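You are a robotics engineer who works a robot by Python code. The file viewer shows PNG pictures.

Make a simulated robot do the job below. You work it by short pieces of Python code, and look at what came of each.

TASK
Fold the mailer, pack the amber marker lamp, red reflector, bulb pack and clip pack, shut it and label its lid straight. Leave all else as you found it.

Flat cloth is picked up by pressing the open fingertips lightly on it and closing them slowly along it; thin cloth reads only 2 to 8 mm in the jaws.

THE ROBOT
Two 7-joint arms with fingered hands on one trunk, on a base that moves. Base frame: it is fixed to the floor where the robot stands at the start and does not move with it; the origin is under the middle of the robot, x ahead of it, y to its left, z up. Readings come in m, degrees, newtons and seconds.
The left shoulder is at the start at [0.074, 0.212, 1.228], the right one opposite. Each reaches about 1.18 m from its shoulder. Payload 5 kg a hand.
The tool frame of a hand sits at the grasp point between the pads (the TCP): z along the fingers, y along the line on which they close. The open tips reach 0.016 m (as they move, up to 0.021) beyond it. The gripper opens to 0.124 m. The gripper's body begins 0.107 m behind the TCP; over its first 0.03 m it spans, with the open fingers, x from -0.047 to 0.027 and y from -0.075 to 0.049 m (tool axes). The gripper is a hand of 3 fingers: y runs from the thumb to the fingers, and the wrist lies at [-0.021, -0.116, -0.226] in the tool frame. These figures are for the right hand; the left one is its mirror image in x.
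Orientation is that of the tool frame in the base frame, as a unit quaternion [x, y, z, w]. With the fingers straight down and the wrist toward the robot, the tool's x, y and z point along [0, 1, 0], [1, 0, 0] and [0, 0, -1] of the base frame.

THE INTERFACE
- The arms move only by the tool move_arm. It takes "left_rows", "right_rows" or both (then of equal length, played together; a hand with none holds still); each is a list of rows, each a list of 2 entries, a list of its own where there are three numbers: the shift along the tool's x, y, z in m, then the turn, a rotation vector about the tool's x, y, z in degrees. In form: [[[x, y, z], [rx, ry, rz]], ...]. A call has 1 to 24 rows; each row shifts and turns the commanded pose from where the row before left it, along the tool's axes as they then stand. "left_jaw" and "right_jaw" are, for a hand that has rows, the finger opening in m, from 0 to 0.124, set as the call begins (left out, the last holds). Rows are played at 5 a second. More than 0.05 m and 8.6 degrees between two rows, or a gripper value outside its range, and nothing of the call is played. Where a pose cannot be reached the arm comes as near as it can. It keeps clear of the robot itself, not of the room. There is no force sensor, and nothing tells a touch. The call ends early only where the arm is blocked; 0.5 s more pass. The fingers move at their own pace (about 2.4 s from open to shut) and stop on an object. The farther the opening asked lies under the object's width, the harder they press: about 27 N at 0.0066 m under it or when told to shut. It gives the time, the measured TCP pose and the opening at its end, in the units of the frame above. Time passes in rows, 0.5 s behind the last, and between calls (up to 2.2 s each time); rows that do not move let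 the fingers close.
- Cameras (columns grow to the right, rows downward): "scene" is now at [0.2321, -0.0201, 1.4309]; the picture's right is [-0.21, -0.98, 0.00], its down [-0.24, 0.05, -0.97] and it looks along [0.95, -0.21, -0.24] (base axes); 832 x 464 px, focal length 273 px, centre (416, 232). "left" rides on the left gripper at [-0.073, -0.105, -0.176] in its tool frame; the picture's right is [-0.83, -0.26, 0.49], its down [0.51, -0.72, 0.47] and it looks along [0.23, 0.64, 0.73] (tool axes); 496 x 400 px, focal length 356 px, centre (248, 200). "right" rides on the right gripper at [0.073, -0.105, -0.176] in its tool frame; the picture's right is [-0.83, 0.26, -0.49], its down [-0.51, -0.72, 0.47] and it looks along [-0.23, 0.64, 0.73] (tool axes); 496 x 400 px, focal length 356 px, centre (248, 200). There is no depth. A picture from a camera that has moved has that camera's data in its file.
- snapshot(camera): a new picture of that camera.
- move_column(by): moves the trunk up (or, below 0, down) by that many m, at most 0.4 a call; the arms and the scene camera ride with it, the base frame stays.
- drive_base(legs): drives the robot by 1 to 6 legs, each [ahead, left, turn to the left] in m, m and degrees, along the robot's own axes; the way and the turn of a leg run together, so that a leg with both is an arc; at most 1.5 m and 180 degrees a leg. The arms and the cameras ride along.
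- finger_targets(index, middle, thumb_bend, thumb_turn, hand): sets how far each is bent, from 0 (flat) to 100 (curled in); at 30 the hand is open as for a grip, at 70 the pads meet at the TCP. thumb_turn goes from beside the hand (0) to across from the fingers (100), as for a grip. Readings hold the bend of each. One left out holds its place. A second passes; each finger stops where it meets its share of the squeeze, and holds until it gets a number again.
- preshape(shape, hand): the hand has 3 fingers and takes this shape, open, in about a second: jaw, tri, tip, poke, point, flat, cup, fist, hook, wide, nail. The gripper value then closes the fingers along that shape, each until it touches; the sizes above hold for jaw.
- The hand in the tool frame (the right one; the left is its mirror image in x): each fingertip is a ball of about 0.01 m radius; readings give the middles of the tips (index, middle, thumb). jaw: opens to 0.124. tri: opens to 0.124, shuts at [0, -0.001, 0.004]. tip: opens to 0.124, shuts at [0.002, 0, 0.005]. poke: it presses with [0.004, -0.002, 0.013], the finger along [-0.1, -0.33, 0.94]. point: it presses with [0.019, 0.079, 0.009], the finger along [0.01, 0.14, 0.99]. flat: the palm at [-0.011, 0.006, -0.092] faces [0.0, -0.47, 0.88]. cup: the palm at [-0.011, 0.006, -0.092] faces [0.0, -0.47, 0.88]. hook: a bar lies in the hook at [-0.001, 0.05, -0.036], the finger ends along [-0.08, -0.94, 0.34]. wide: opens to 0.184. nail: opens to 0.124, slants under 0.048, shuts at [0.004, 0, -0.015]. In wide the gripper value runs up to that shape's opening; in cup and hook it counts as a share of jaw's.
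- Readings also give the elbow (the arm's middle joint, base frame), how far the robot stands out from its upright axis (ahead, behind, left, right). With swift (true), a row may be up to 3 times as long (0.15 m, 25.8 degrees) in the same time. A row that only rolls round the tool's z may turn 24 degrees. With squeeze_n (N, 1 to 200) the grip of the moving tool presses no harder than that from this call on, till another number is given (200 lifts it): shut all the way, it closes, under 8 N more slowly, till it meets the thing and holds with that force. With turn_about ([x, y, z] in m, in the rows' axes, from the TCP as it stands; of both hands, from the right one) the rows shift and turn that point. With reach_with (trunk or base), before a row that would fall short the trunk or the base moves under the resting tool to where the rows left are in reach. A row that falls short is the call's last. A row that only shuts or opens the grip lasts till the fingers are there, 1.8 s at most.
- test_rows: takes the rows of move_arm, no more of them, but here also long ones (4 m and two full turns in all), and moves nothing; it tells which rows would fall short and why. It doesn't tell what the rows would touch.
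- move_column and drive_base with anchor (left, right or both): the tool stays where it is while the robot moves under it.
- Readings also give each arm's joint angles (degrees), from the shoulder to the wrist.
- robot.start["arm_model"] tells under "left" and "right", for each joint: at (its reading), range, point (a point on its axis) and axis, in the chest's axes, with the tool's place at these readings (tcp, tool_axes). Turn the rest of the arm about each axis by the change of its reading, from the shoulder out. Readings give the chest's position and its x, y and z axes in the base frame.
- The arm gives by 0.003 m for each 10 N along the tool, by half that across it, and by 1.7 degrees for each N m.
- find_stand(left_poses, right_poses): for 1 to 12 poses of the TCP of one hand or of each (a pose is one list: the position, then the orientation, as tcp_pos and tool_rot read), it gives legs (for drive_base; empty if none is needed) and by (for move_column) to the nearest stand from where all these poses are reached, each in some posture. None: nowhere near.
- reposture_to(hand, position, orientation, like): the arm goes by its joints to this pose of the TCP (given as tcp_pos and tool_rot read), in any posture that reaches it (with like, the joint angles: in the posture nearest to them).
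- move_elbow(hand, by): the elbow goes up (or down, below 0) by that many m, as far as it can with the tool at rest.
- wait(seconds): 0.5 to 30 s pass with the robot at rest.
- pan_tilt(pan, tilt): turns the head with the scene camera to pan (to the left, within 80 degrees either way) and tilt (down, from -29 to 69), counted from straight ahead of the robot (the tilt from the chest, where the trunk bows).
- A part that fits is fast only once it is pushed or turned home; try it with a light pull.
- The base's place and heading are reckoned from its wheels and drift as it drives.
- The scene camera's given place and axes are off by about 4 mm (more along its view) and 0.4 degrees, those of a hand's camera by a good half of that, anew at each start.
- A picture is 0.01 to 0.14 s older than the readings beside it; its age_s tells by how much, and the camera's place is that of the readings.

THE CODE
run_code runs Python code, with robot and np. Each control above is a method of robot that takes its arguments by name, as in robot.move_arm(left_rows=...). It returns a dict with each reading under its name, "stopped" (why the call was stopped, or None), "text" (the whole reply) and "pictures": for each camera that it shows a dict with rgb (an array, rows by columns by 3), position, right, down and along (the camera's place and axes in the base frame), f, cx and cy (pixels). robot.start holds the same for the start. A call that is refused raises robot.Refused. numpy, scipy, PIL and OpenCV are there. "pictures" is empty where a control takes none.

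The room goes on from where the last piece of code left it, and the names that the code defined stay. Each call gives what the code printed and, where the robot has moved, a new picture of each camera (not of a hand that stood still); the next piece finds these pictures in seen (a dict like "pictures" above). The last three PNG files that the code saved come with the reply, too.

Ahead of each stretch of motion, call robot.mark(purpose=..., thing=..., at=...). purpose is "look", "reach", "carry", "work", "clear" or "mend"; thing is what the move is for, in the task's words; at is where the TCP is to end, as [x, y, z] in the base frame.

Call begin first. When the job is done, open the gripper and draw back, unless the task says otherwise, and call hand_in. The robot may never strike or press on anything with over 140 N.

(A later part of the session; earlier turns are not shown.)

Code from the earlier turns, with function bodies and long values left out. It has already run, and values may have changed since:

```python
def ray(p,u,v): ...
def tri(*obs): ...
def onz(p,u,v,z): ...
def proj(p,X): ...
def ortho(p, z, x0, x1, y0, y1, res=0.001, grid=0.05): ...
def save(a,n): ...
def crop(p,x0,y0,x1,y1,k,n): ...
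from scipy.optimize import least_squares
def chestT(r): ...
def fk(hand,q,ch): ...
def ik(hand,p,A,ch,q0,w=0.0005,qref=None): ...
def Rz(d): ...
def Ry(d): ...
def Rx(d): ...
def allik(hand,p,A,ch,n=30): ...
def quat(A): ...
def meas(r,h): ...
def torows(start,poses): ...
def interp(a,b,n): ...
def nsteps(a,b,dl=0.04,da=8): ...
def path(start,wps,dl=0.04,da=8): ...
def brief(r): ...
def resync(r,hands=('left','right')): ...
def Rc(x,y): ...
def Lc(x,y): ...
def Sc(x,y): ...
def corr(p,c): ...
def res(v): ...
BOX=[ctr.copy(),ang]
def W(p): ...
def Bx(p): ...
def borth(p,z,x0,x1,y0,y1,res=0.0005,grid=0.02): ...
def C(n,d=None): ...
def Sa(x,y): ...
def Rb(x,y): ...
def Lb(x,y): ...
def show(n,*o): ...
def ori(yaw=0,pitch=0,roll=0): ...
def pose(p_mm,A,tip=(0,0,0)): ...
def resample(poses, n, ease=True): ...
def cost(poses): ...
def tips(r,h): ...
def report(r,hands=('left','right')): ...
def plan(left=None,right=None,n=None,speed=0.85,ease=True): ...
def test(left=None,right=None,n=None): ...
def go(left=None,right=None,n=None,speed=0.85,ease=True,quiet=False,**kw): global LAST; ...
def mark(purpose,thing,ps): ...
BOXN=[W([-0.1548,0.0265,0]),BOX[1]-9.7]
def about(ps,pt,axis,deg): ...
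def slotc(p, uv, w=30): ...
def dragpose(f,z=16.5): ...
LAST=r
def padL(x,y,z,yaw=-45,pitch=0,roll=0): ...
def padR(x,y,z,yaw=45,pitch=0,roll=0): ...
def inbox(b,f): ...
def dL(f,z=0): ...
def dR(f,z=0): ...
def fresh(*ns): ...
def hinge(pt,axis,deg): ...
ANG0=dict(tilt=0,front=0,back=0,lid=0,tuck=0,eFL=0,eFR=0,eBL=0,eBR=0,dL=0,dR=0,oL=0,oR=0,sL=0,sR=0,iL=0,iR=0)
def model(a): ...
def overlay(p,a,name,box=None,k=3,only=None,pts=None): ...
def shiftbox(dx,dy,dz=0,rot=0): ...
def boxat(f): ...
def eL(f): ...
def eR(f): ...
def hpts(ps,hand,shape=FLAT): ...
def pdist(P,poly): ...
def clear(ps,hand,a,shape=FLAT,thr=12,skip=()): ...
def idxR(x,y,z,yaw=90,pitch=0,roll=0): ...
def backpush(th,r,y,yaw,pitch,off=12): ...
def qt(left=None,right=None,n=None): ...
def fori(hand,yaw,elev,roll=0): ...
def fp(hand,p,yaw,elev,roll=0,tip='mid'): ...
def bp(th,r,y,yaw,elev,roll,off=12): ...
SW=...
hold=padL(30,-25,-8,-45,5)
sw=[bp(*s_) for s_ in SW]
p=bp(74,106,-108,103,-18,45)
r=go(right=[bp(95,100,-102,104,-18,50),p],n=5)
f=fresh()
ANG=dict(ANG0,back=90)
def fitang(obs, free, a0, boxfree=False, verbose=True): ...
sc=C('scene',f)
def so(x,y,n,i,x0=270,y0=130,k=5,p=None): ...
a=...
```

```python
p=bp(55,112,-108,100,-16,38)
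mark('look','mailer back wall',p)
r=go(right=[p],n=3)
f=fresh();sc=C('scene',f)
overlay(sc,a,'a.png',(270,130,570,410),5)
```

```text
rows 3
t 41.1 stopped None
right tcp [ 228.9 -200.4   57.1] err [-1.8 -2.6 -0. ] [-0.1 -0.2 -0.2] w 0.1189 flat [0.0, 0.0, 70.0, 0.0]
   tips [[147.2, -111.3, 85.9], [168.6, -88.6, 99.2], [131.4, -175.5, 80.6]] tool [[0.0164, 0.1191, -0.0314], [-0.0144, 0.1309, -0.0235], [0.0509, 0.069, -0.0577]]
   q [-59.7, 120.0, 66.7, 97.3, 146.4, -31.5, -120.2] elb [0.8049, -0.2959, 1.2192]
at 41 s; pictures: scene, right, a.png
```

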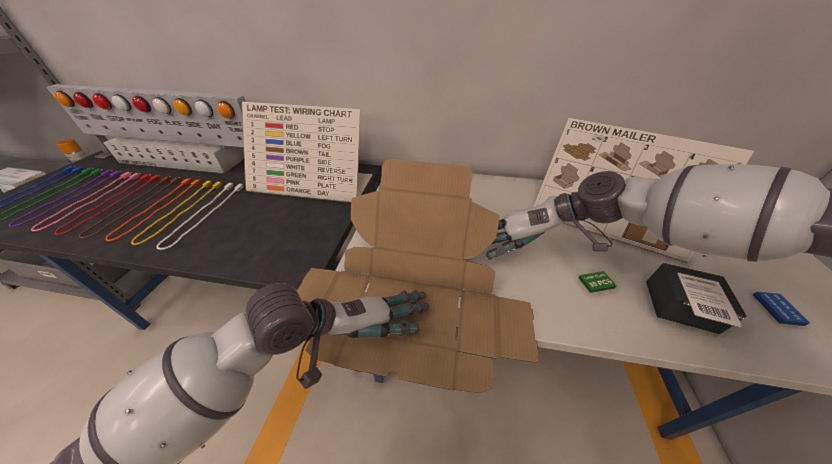

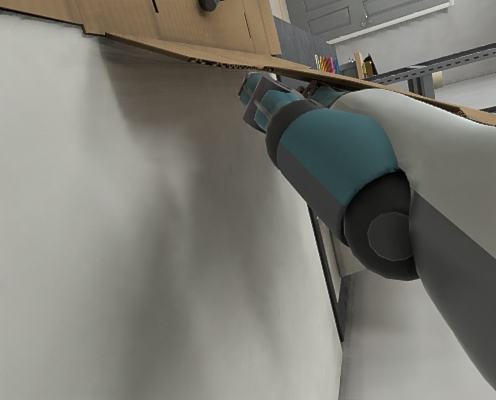

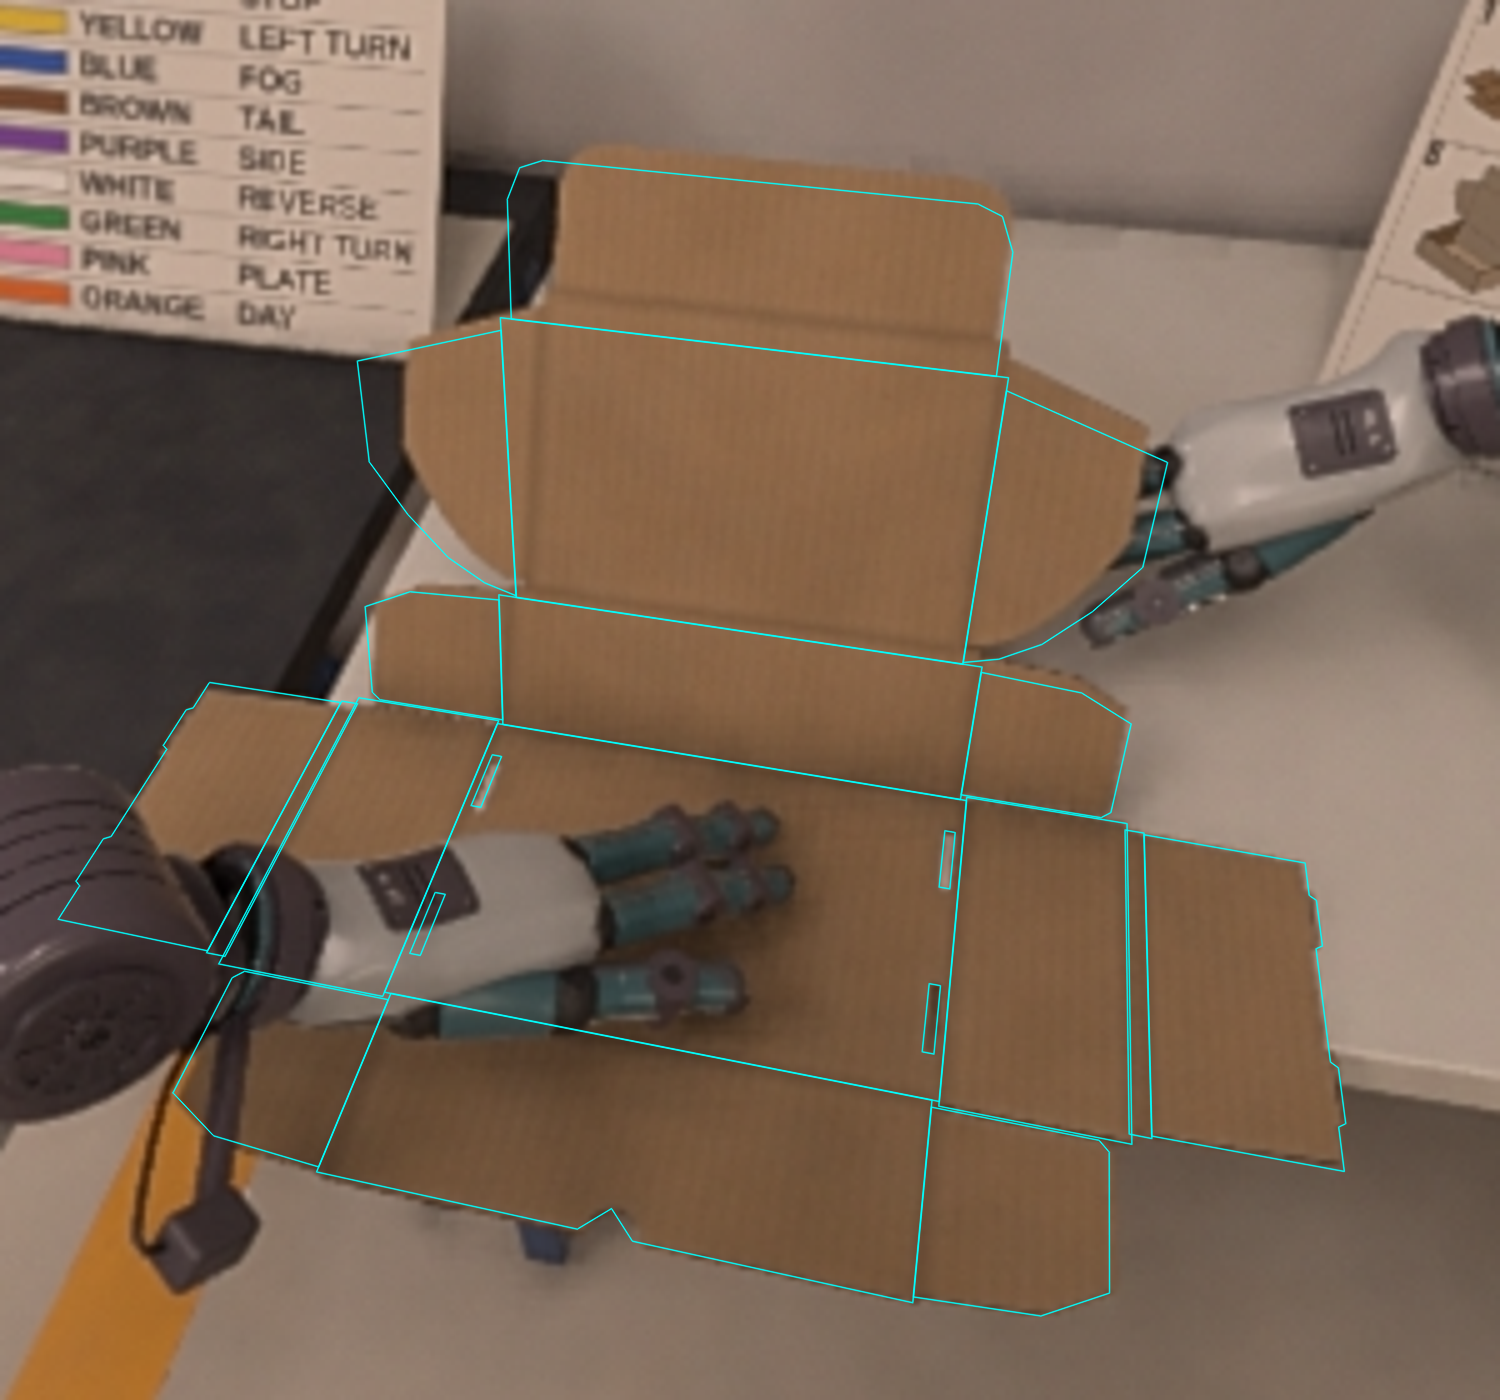

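```python
a,b=fitang([so(547,288,'lid',1),so(1008,341,'lid',2),so(410,342,'dL',5),so(1125,706,'eBR',3),so(378,606,'eBL',3),so(526,582,'lid',0),so(967,646,'lid',3)],['back','lid'],dict(ANG0,back=60))
crop(f['right'],150,20,496,160,5,'c.png')
print(clear(meas(LAST,'right'),'right',a,thr=20))
```

```text
{'back': np.float64(62.4), 'lid': np.float64(-1.3)} res [-0.1 -0.5  0.  -0.6 -0.7 -2.2  0.7  0.8 -0.4 -2.1  0.2  0.2 -0.7  0.3]
[(14, 'idx', 'dR'), (14, 'idx', 'lid'), (14, 'thumb', 'dR'), (15, 'palmB', 'dR'), (15, 'thumb', 'eBR'), (18, 'palmA', 'dR')]
at 41 s; pictures: c.png
```

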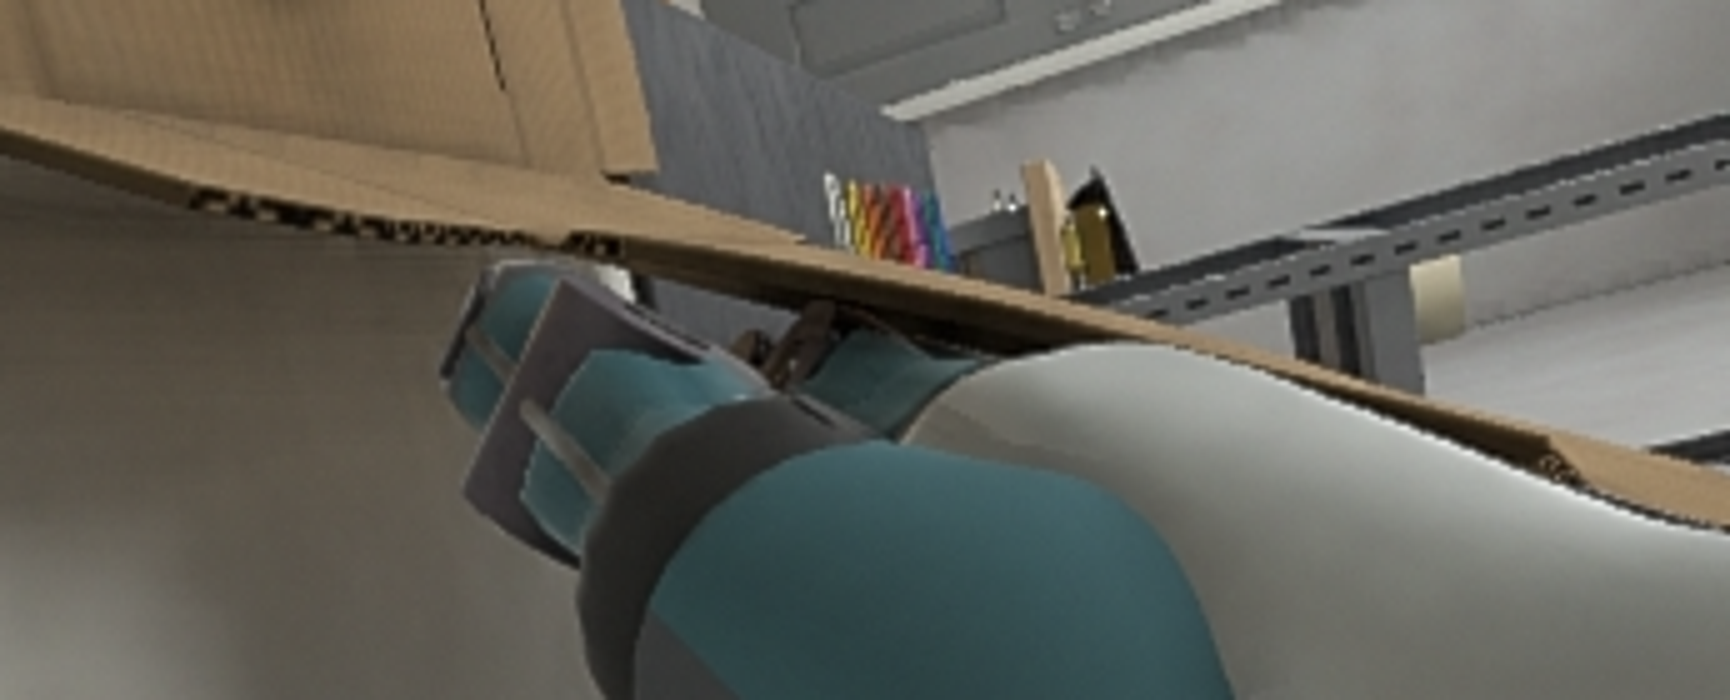

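```python
hold2=fp('left',[-4,-40,-6],-40,-18,0)
hold2n=fp('left',[-4,-40,10],-40,-15,0)
for th in (130,140,148,155): print(th,clear(hold2n,'left',dict(ANG0,back=th),skip=('base',),thr=25)[:6])
def best(th,rs,ys,yaws,elevs,rolls):
    out=[]
    a=dict(ANG0,back=th)
    for r_ in rs:
      for y in ys:
        for yw in yaws:
          for el in elevs:
            for ro in rolls:
                c=clear(bp(th,r_,y,yw,el,ro),'right',a,thr=30)
                m=min([d for d,hn,n in c if hn not in('idx','mid')]+[30]);m2=min([d for d,hn,n in c if hn=='mid']+[30])
                out.append((m,m2,r_,y,yw,el,ro))
    out.sort(reverse=True);return out[:4]
for th in (114,130,148): print(th,best(th,[80],[-90],[100,108],[-20,-30],[0,20,40]))
```

```text
130 [(2, 'mid', 'table'), (5, 'idx', 'table'), (14, 'idx', 'front'), (15, 'thumb', 'front'), (21, 'palmA', 'front'), (22, 'mid', 'front')]
140 [(2, 'mid', 'table'), (5, 'idx', 'table'), (14, 'idx', 'front'), (15, 'thumb', 'front'), (21, 'palmA', 'front'), (22, 'mid', 'front')]
148 [(1, 'wrist', 'tuck'), (2, 'mid', 'table'), (5, 'idx', 'table'), (14, 'idx', 'front'), (15, 'thumb', 'front'), (21, 'palmA', 'front')]
155 [(-26, 'wrist', 'tuck'), (-2, 'palmA', 'tuck'), (2, 'mid', 'table'), (3, 'palmA', 'lid'), (3, 'palmB', 'tuck'), (5, 'idx', 'table')]
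114 [(3, 19, 80, -90, 108, -30, 40), (0, 25, 80, -90, 100, -20, 40), (-2, 24, 80, -90, 108, -20, 20), (-3, 23, 80, -90, 100, -30, 40)]
130 [(5, 20, 80, -90, 108, -30, 40), (5, 18, 80, -90, 108, -30, 0), (1, 26, 80, -90, 100, -20, 40), (1, 21, 80, -90, 108, -30, 20)]
148 [(15, 11, 80, -90, 108, -30, 0), (11, 13, 80, -90, 100, -30, 0), (8, 19, 80, -90, 108, -30, 40), (8, 17, 80, -90, 108, -30, 20)]
at 41 s; pictures: none, as the robot has not moved
```

```python
hold2=fp('left',[-3,-40,-7],-52,-19,0)
print(clear(fp('left',[-3,-40,10],-52,-16,0),'left',dict(ANG0,back=150,lid=4),skip=('base',),thr=25)[:6])
lw=[fp('left',[28,-27,20],-46,-22),fp('left',[-1,-39,20],-52,-19),hold2]
SW2=[(75,100,-98,103,-18,42),(95,90,-92,105,-22,42),(114,82,-90,107,-27,42),(130,80,-90,107,-29,40),(140,80,-90,107,-29,40),(149,80,-90,107,-29,38)]
sw=[bp(*s_,off=13) for s_ in SW2]
back=[bp(*s_,off=13) for s_ in [(130,80,-90,107,-29,40),(110,82,-94,106,-26,42),(90,84,-98,104,-22,42),(72,86,-104,102,-20,40)]]
print(qt(left=lw),qt(right=sw+back,n=22))
if qt(left=lw)[1]=='ok' and qt(right=sw+back,n=22)[1]=='ok':
    mark('work','mailer',hold2)
    r=go(left=lw,n=5)
    mark('work','mailer back wall',sw[-1])
    r=go(right=sw,n=11)
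    f=fresh();F7=f;ANG=dict(ANG0,back=149)
    overlay(C('scene',f),ANG,'a.png',(270,200,570,440),5)
    overlay(C('left',f),ANG,'b.png');overlay(C('right',f),ANG,'c.png')
```

```text
[(-9, 'wrist', 'dL'), (-8, 'palmA', 'dL'), (-5, 'palmA', 'lid'), (-1, 'palmB', 'tuck'), (-1, 'wrist', 'lid'), (0, 'palmB', 'lid')]
(4, 'ok') (22, 'ok')
rows 5
t 42.6 stopped None
left tcp [-90.3  50.9 -44.5] err [2.4 0.7 8.1] [-3.6  0.7 -0.8] w 0.0 flat [0.0, 0.0, 32.0, 0.0]
   tips [[-33.9, -44.3, 11.6], [0.5, -34.7, 9.7], [-96.9, -25.1, 25.1]] tool [[-0.0155, 0.1192, -0.0309], [0.0173, 0.1325, -0.0256], [-0.0522, 0.069, -0.0563]]
   q [35.4, 48.0, -31.3, 130.7, 56.6, -54.4, -15.2] elb [0.2167, 0.7295, 0.8966]
rows 11
t 45.3 stopped None
right tcp [ 104.6 -173.5   48.1] err [-1.6 -0.7 -0.2] [0.1 0.3 0.2] w 0.1191 flat [0.0, 0.0, 32.0, 0.0]
   tips [[11.2, -90.3, 55.6], [30.3, -63.1, 62.2], [2.6, -156.5, 61.4]] tool [[0.0159, 0.1196, -0.0336], [-0.0144, 0.1309, -0.0235], [0.0526, 0.069, -0.0577]]
   q [-39.8, 123.4, 43.3, 117.1, 122.1, -21.2, -96.3] elb [0.8025, -0.2806, 1.3025]
at 45 s; pictures: scene, right, left, a.png, b.png, c.png
```

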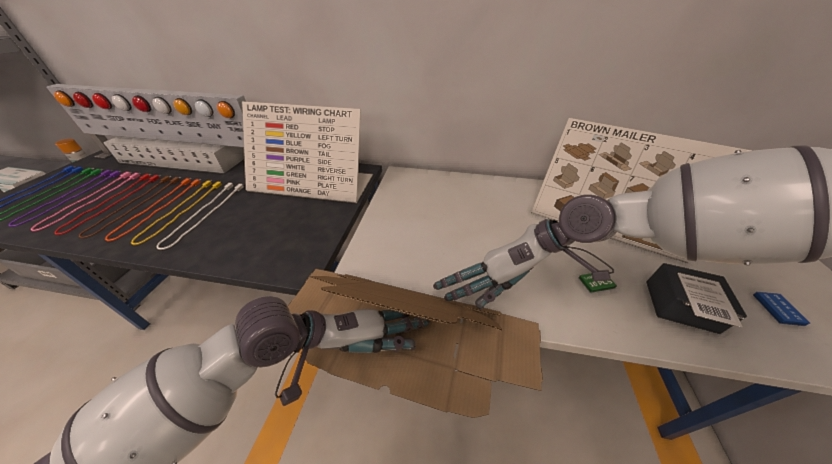

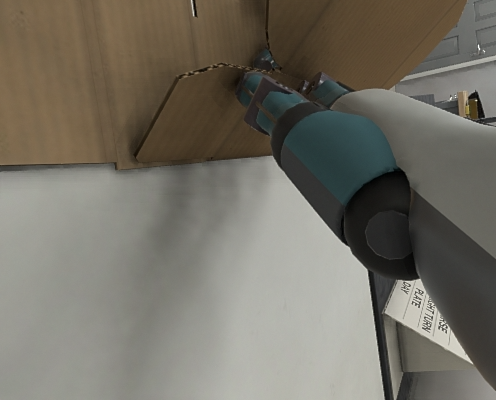

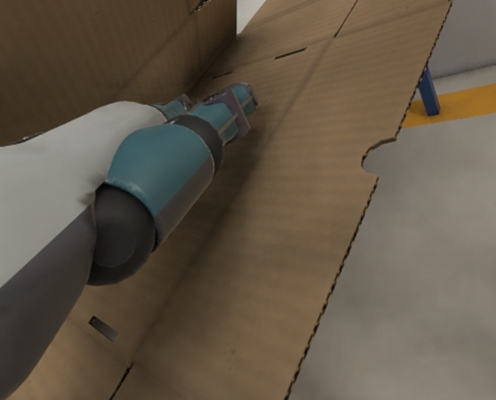

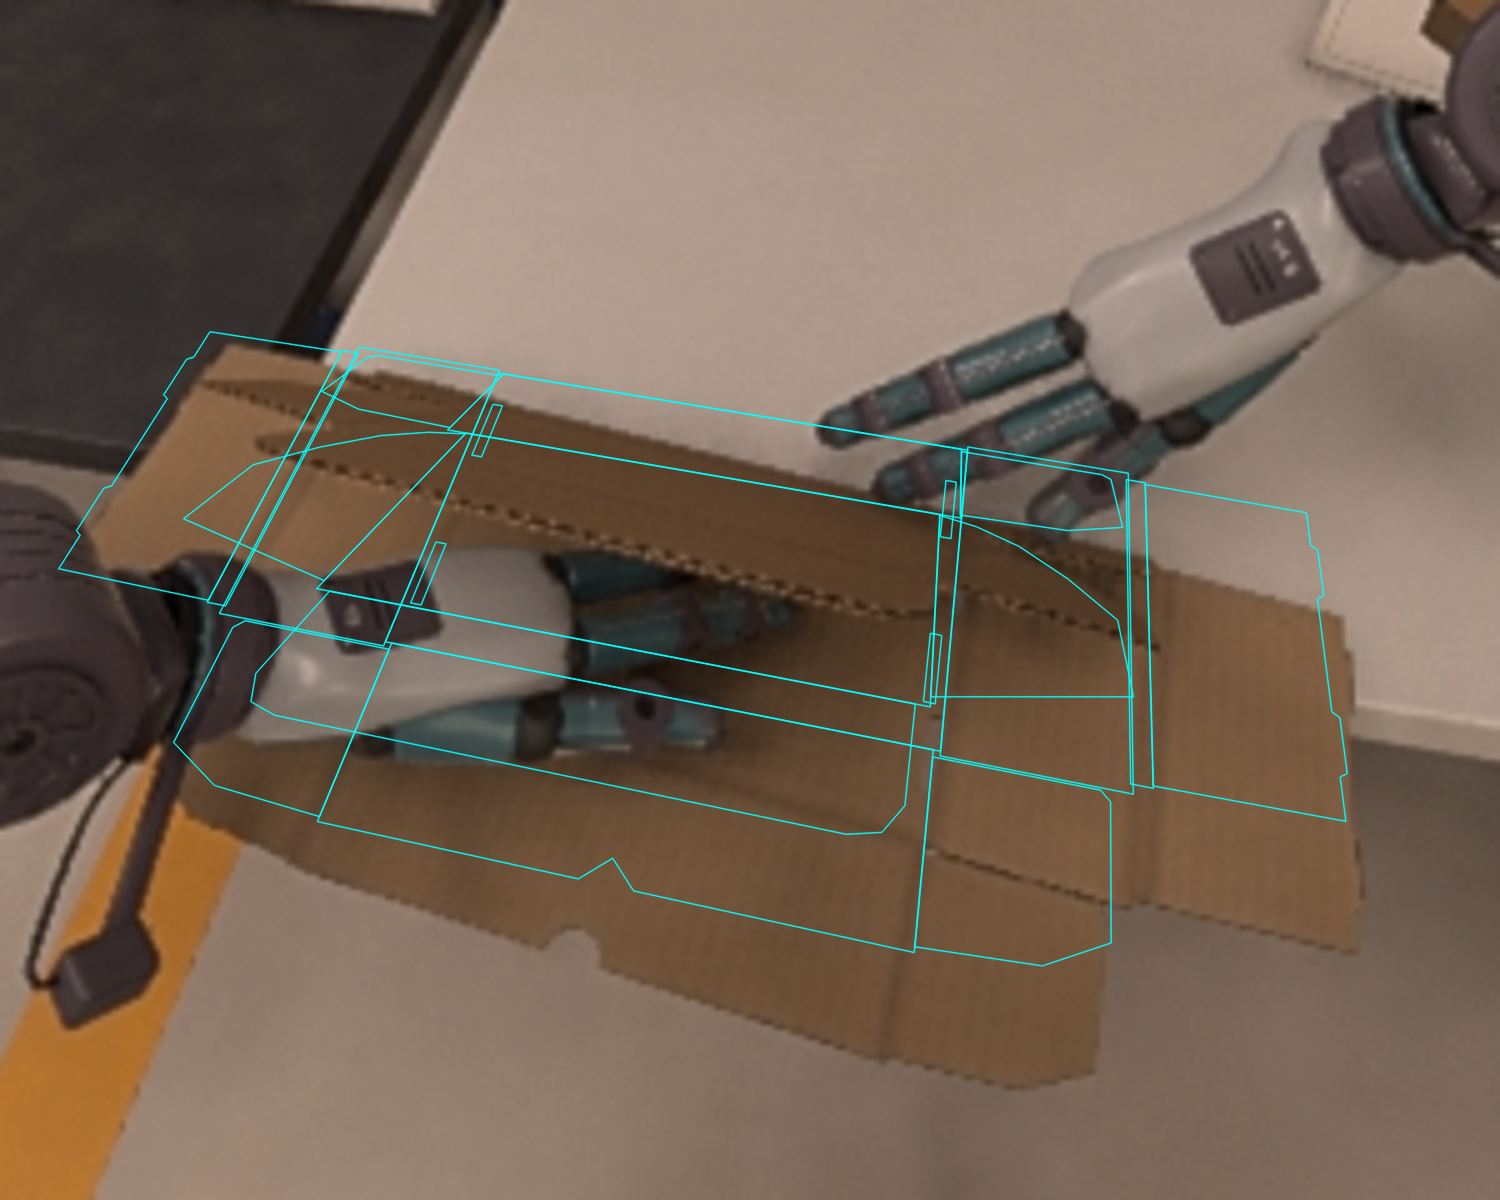

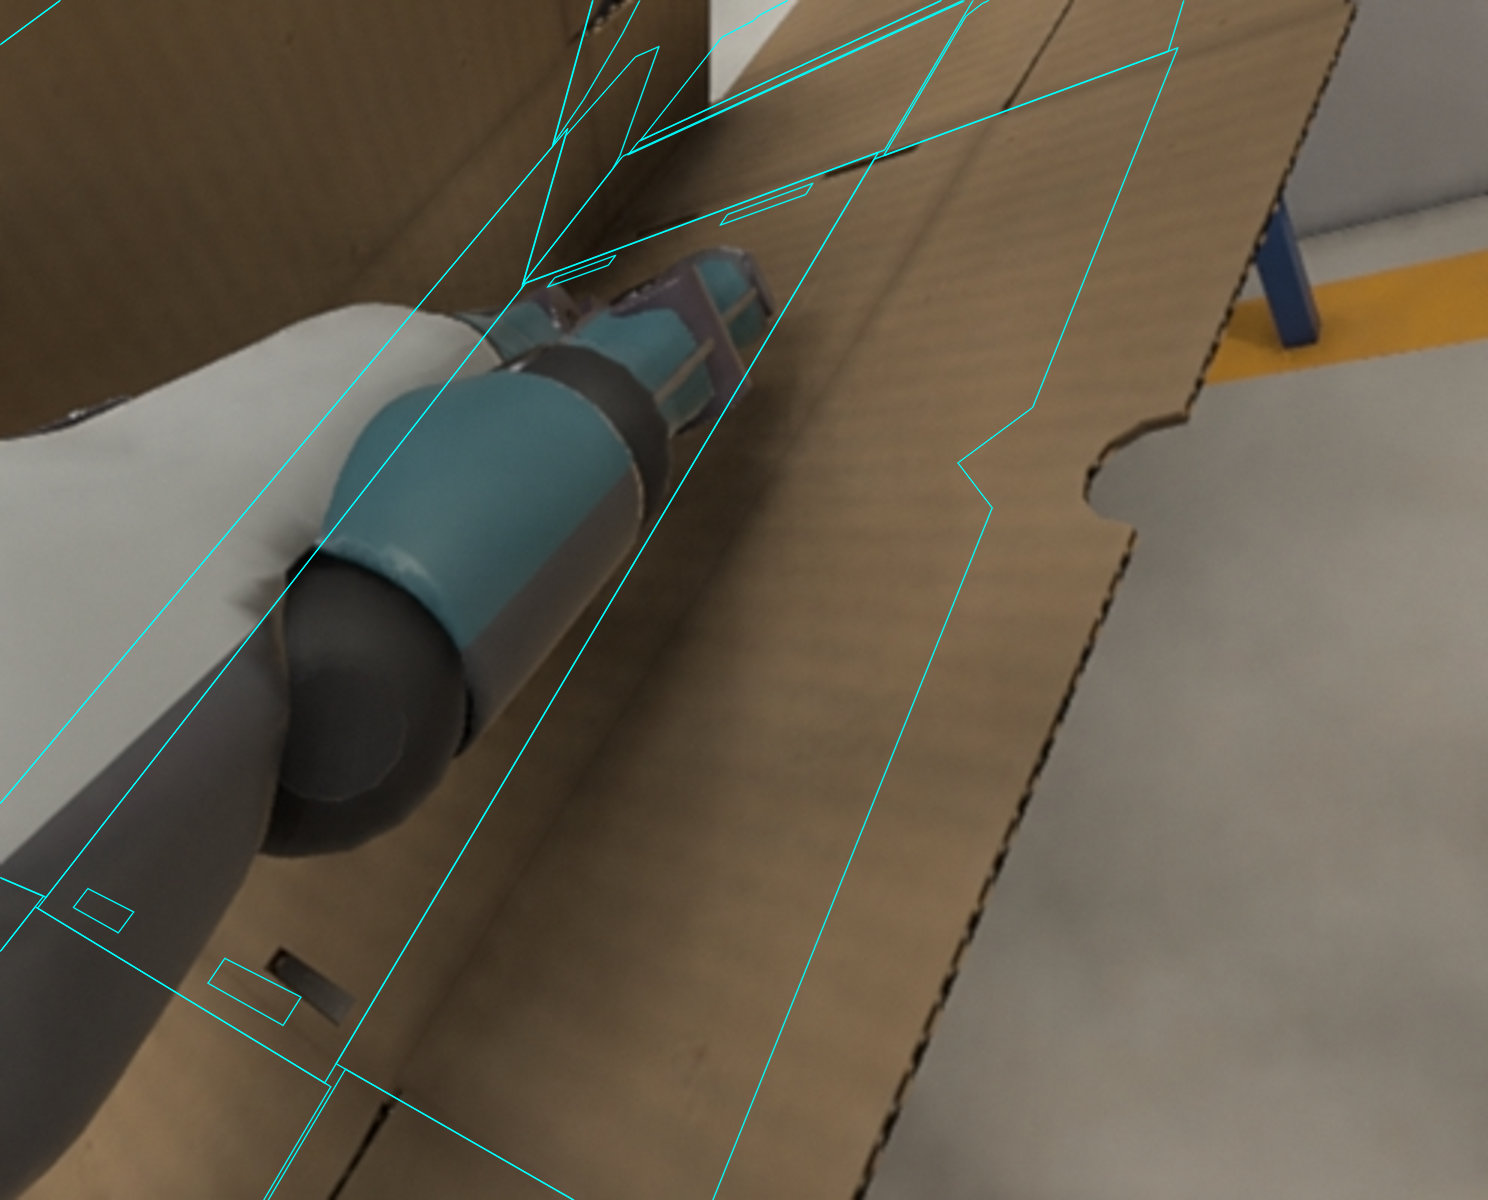

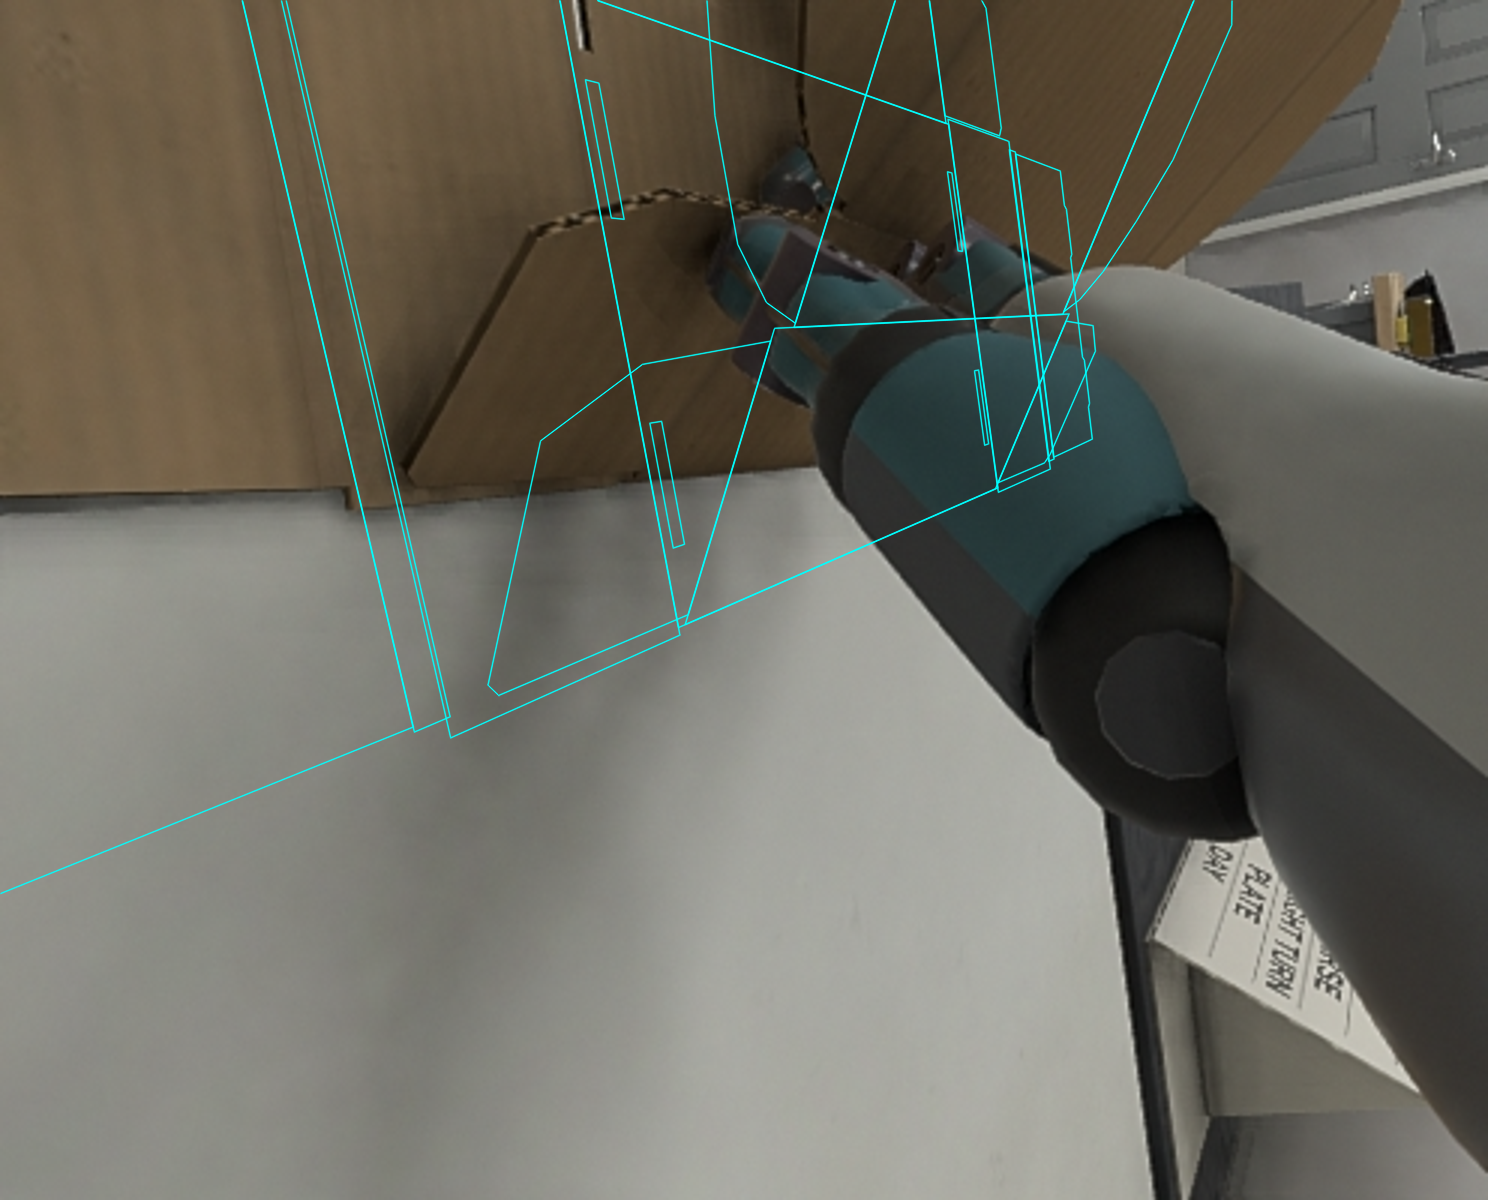

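```python
TAB=[BOXN[0].copy(),BOXN[1]]   # frame square with the table; its front edge is at X=-28
sc=C('scene',F7);rc=C('right',F7);lc=C('left',F7)
def S_(x,y,n,i): return so(x,y,n,i,270,200,5,sc)
def H_(p,x,y,n,i,k=3): return (p,x/k,y/k,n,i)
obs=[S_(885,1060,'front',5),S_(545,947,'front',2),S_(600,967,'front',4),S_(1093,1072,'eFR',3),S_(1358,953,'iR',1),S_(1343,617,'iR',10),S_(225,347,'iL',10),S_(1160,650,'dR',5),S_(203,384,'dL',5),
H_(rc,533,232,'eBR',3),H_(rc,662,190,'eBR',4),H_(rc,408,470,'eBR',2),H_(rc,349,510,'oR',2),H_(lc,1135,527,'front',2),H_(lc,1188,413,'front',4)]
a,b=fitang(obs,['back','lid','eBR','tilt'],dict(ANG0,back=125),boxfree=True)
BOX[:]=b;ANG=a
def tabX(p_mm): return (Rz(-TAB[1])@(W(np.array(p_mm,float)/1000)-TAB[0]))*1000
print('centre in table frame',tabX([0,0,0]).round(0),'rot',BOX[1]-TAB[1])
report(LAST)
overlay(sc,a,'a.png',(270,200,570,440),5)
```

```text
{'back': np.float64(131.9), 'lid': np.float64(0.7), 'eBR': np.float64(-0.6), 'tilt': np.float64(-1.1), 'dx': np.float64(-27.9), 'dy': np.float64(-4.3), 'rot': np.float64(-5.1)} res [-2.  -0.1 -2.4 -0.7 -2.3 -0.9 -1.3 -0.2 -0.6  1.8 -0.6  0.5  0.7 -1.2 -0.6 -1.6 -3.1  1.  -1.6  1.1 -0.1  0.4 -2.7  2.5 -1.7  2.1  2.1  2.3  1.4  0.4]
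centre in table frame [-29.  -3.   0.] rot -6.345030238644492
t 45.3 stopped None
left tcp [-66.6  48.5 -44.2] err [ 2.8 -0.1  8.4] [-3.7  0.4 -0.6] w 0.0 flat [0.0, 0.0, 32.0, 0.0]
   tips [[-3.2, -41.1, 10.2], [27.6, -30.2, 7.9], [-66.6, -27.5, 25.7]] tool [[-0.016, 0.1179, -0.0291], [0.0138, 0.1305, -0.0237], [-0.0522, 0.069, -0.0563]]
   q [35.6, 48.0, -31.2, 130.6, 57.0, -54.3, -15.3] elb [0.2175, 0.7296, 0.8964]
right tcp [ 147.1 -156.6   48.1] err [-1.6 -0.8 -0.2] [0.1 0.3 0.2] w 0.1191 flat [0.0, 0.0, 32.0, 0.0]
   tips [[46.7, -82.1, 55.6], [63.3, -53.3, 62.2], [44.1, -148.8, 61.4]] tool [[0.0159, 0.1196, -0.0336], [-0.0144, 0.1309, -0.0235], [0.0526, 0.069, -0.0577]]
   q [-39.8, 123.4, 43.3, 117.1, 122.1, -21.2, -96.3] elb [0.8025, -0.2806, 1.3025]
at 45 s; pictures: a.png
```

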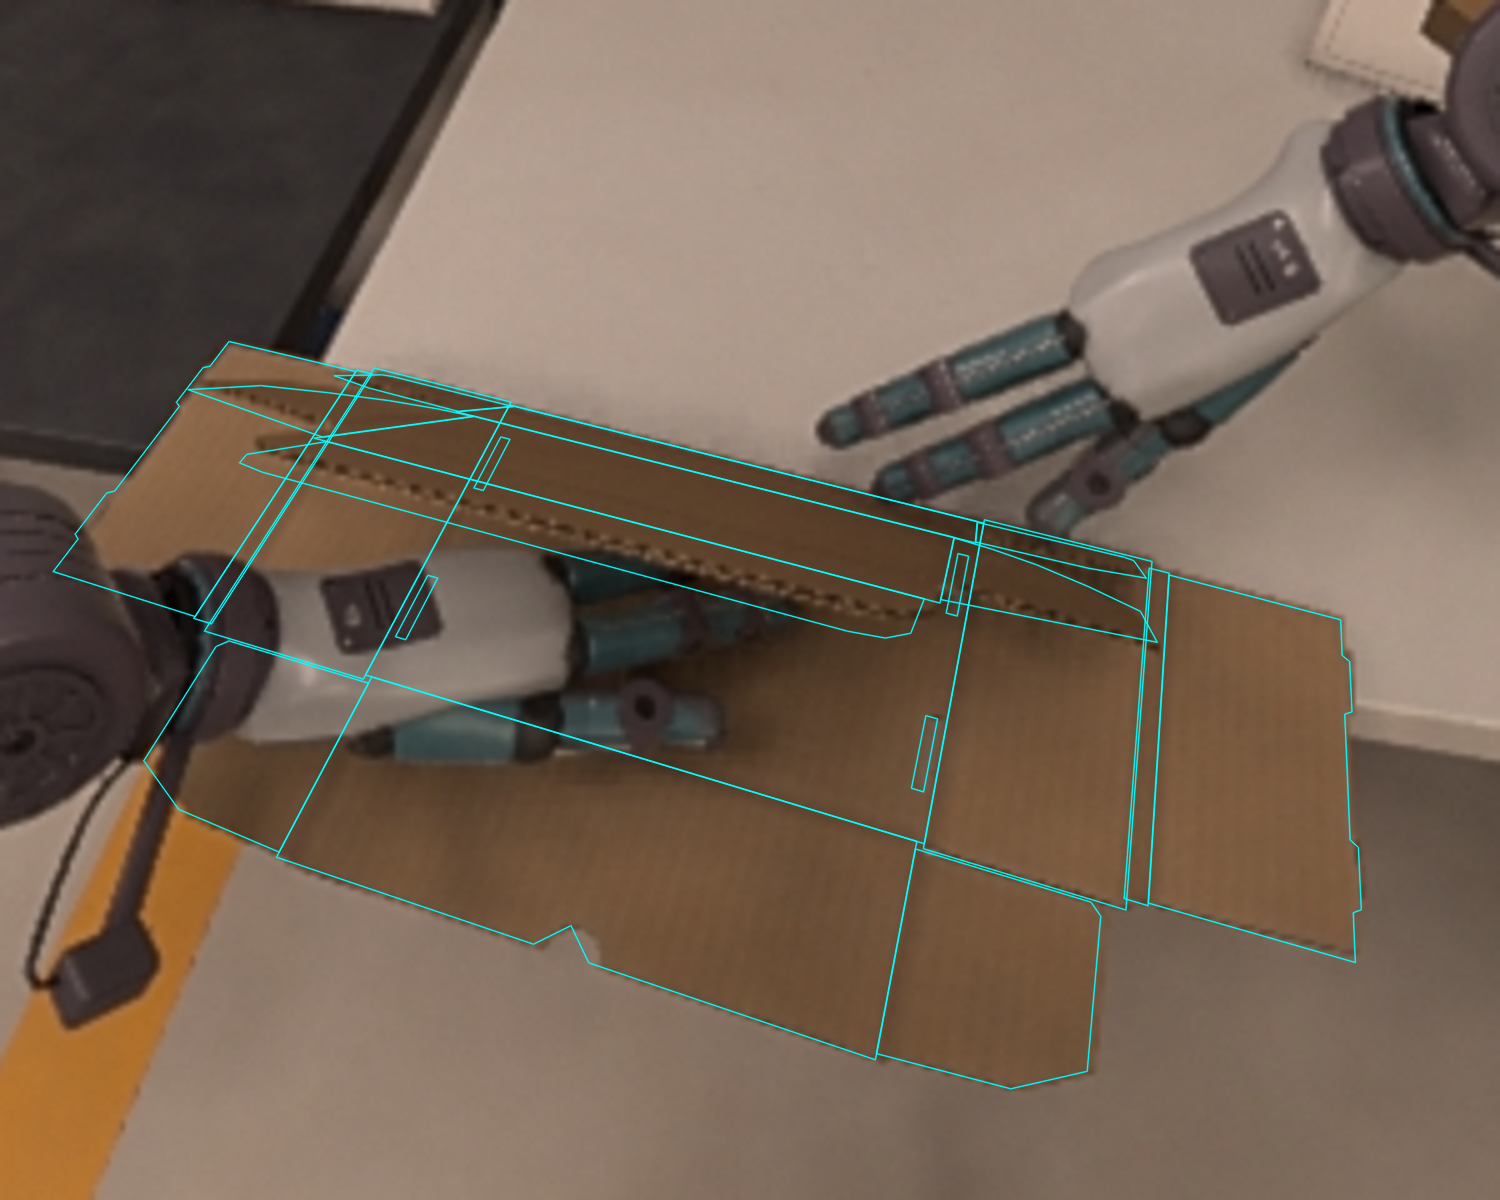

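```python
pl=meas(LAST,'left')
for th in (132,138,142,146,150): print(th,[c for c in clear(pl,'left',dict(ANG0,back=th,lid=0),skip=('base','front'),thr=20) if c[2]!='table'][:6])
print(clear(meas(LAST,'right'),'right',dict(ANG0,back=132),thr=20))
d=np.abs(seen['scene']['rgb'].astype(int)-F7['scene']['rgb'].astype(int)).mean(2);print(d[270:420,290:550].mean(),d[50:150,400:500].mean())
```

```text
132 [(19, 'mid', 'back')]
138 [(15, 'mid', 'back'), (17, 'wrist', 'dL')]
142 [(3, 'wrist', 'dL'), (12, 'mid', 'back'), (12, 'wrist', 'lid'), (15, 'wrist', 'tuck')]
146 [(-10, 'wrist', 'dL'), (0, 'wrist', 'lid'), (4, 'wrist', 'tuck'), (9, 'mid', 'back'), (10, 'palmA', 'dL'), (11, 'palmA', 'lid')]
150 [(-20, 'wrist', 'dL'), (-8, 'wrist', 'lid'), (-5, 'palmA', 'dL'), (-3, 'wrist', 'tuck'), (-2, 'palmA', 'lid'), (2, 'palmB', 'dL')]
[(4, 'idx', 'back'), (6, 'thumb', 'eBR'), (16, 'idx', 'lid')]
0.8201452991452992 0.8151333333333333
at 45 s; pictures: none, as the robot has not moved
```

```python
sw=[bp(138,63,-82,111,-30,36,off=13),bp(146,66,-82,110,-31,30,off=13)]
print([clear(s_,'right',dict(ANG0,back=th),thr=10) for s_,th in zip(sw,(138,146))])
back=[bp(*s_,off=13) for s_ in [(128,70,-86,109,-29,36),(108,76,-94,106,-26,42),(88,82,-100,104,-22,42),(70,86,-106,102,-20,40)]]
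print(qt(right=sw+back,n=20))
mark('work','mailer back wall',sw[-1])
r=go(right=sw,n=4)
f=fresh();F8=f
overlay(C('right',f),dict(ANG0,back=146),'c.png')
mark('clear','mailer back wall',back[-1])
r=go(right=back,n=7)
f=fresh();F9=f
overlay(C('scene',f),dict(ANG0,back=90),'a.png',(270,150,570,430),5)
```

```text
[[(3, 'idx', 'back'), (5, 'thumb', 'eBR')], [(3, 'idx', 'back'), (8, 'idx', 'lid'), (9, 'thumb', 'eBR')]]
(20, 'ok')
rows 4
t 46.6 stopped None
right tcp [ 117.5 -170.3   42.7] err [-1.1 -3.5  2.4] [-0.8 -0.1  0.9] w 0.1191 flat [3.0, 0.0, 32.0, 0.0]
   tips [[33.3, -84.9, 51.3], [47.1, -57.6, 58.8], [16.6, -150.6, 65.7]] tool [[0.0133, 0.1164, -0.0271], [-0.0144, 0.1309, -0.0235], [0.0538, 0.0695, -0.0581]]
   q [-34.5, 126.7, 35.3, 119.9, 120.0, -18.2, -83.7] elb [0.8046, -0.2665, 1.338]
rows 7
t 49.3 stopped None
right tcp [ 202.9 -194.6   59.5] err [-0.5 -1.2  1.6] [-0.4  0.2 -0.2] w 0.0 flat [0.0, 0.0, 32.0, 1.0]
   tips [[120.0, -109.5, 76.4], [135.6, -83.7, 92.3], [103.2, -172.4, 79.0]] tool [[0.0159, 0.1158, -0.0272], [-0.0144, 0.1309, -0.0235], [0.05, 0.0699, -0.0585]]
   q [-50.5, 114.5, 55.3, 111.4, 132.6, -21.9, -107.4] elb [0.7681, -0.3359, 1.2509]
at 49 s; pictures: scene, right, c.png, a.png
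```

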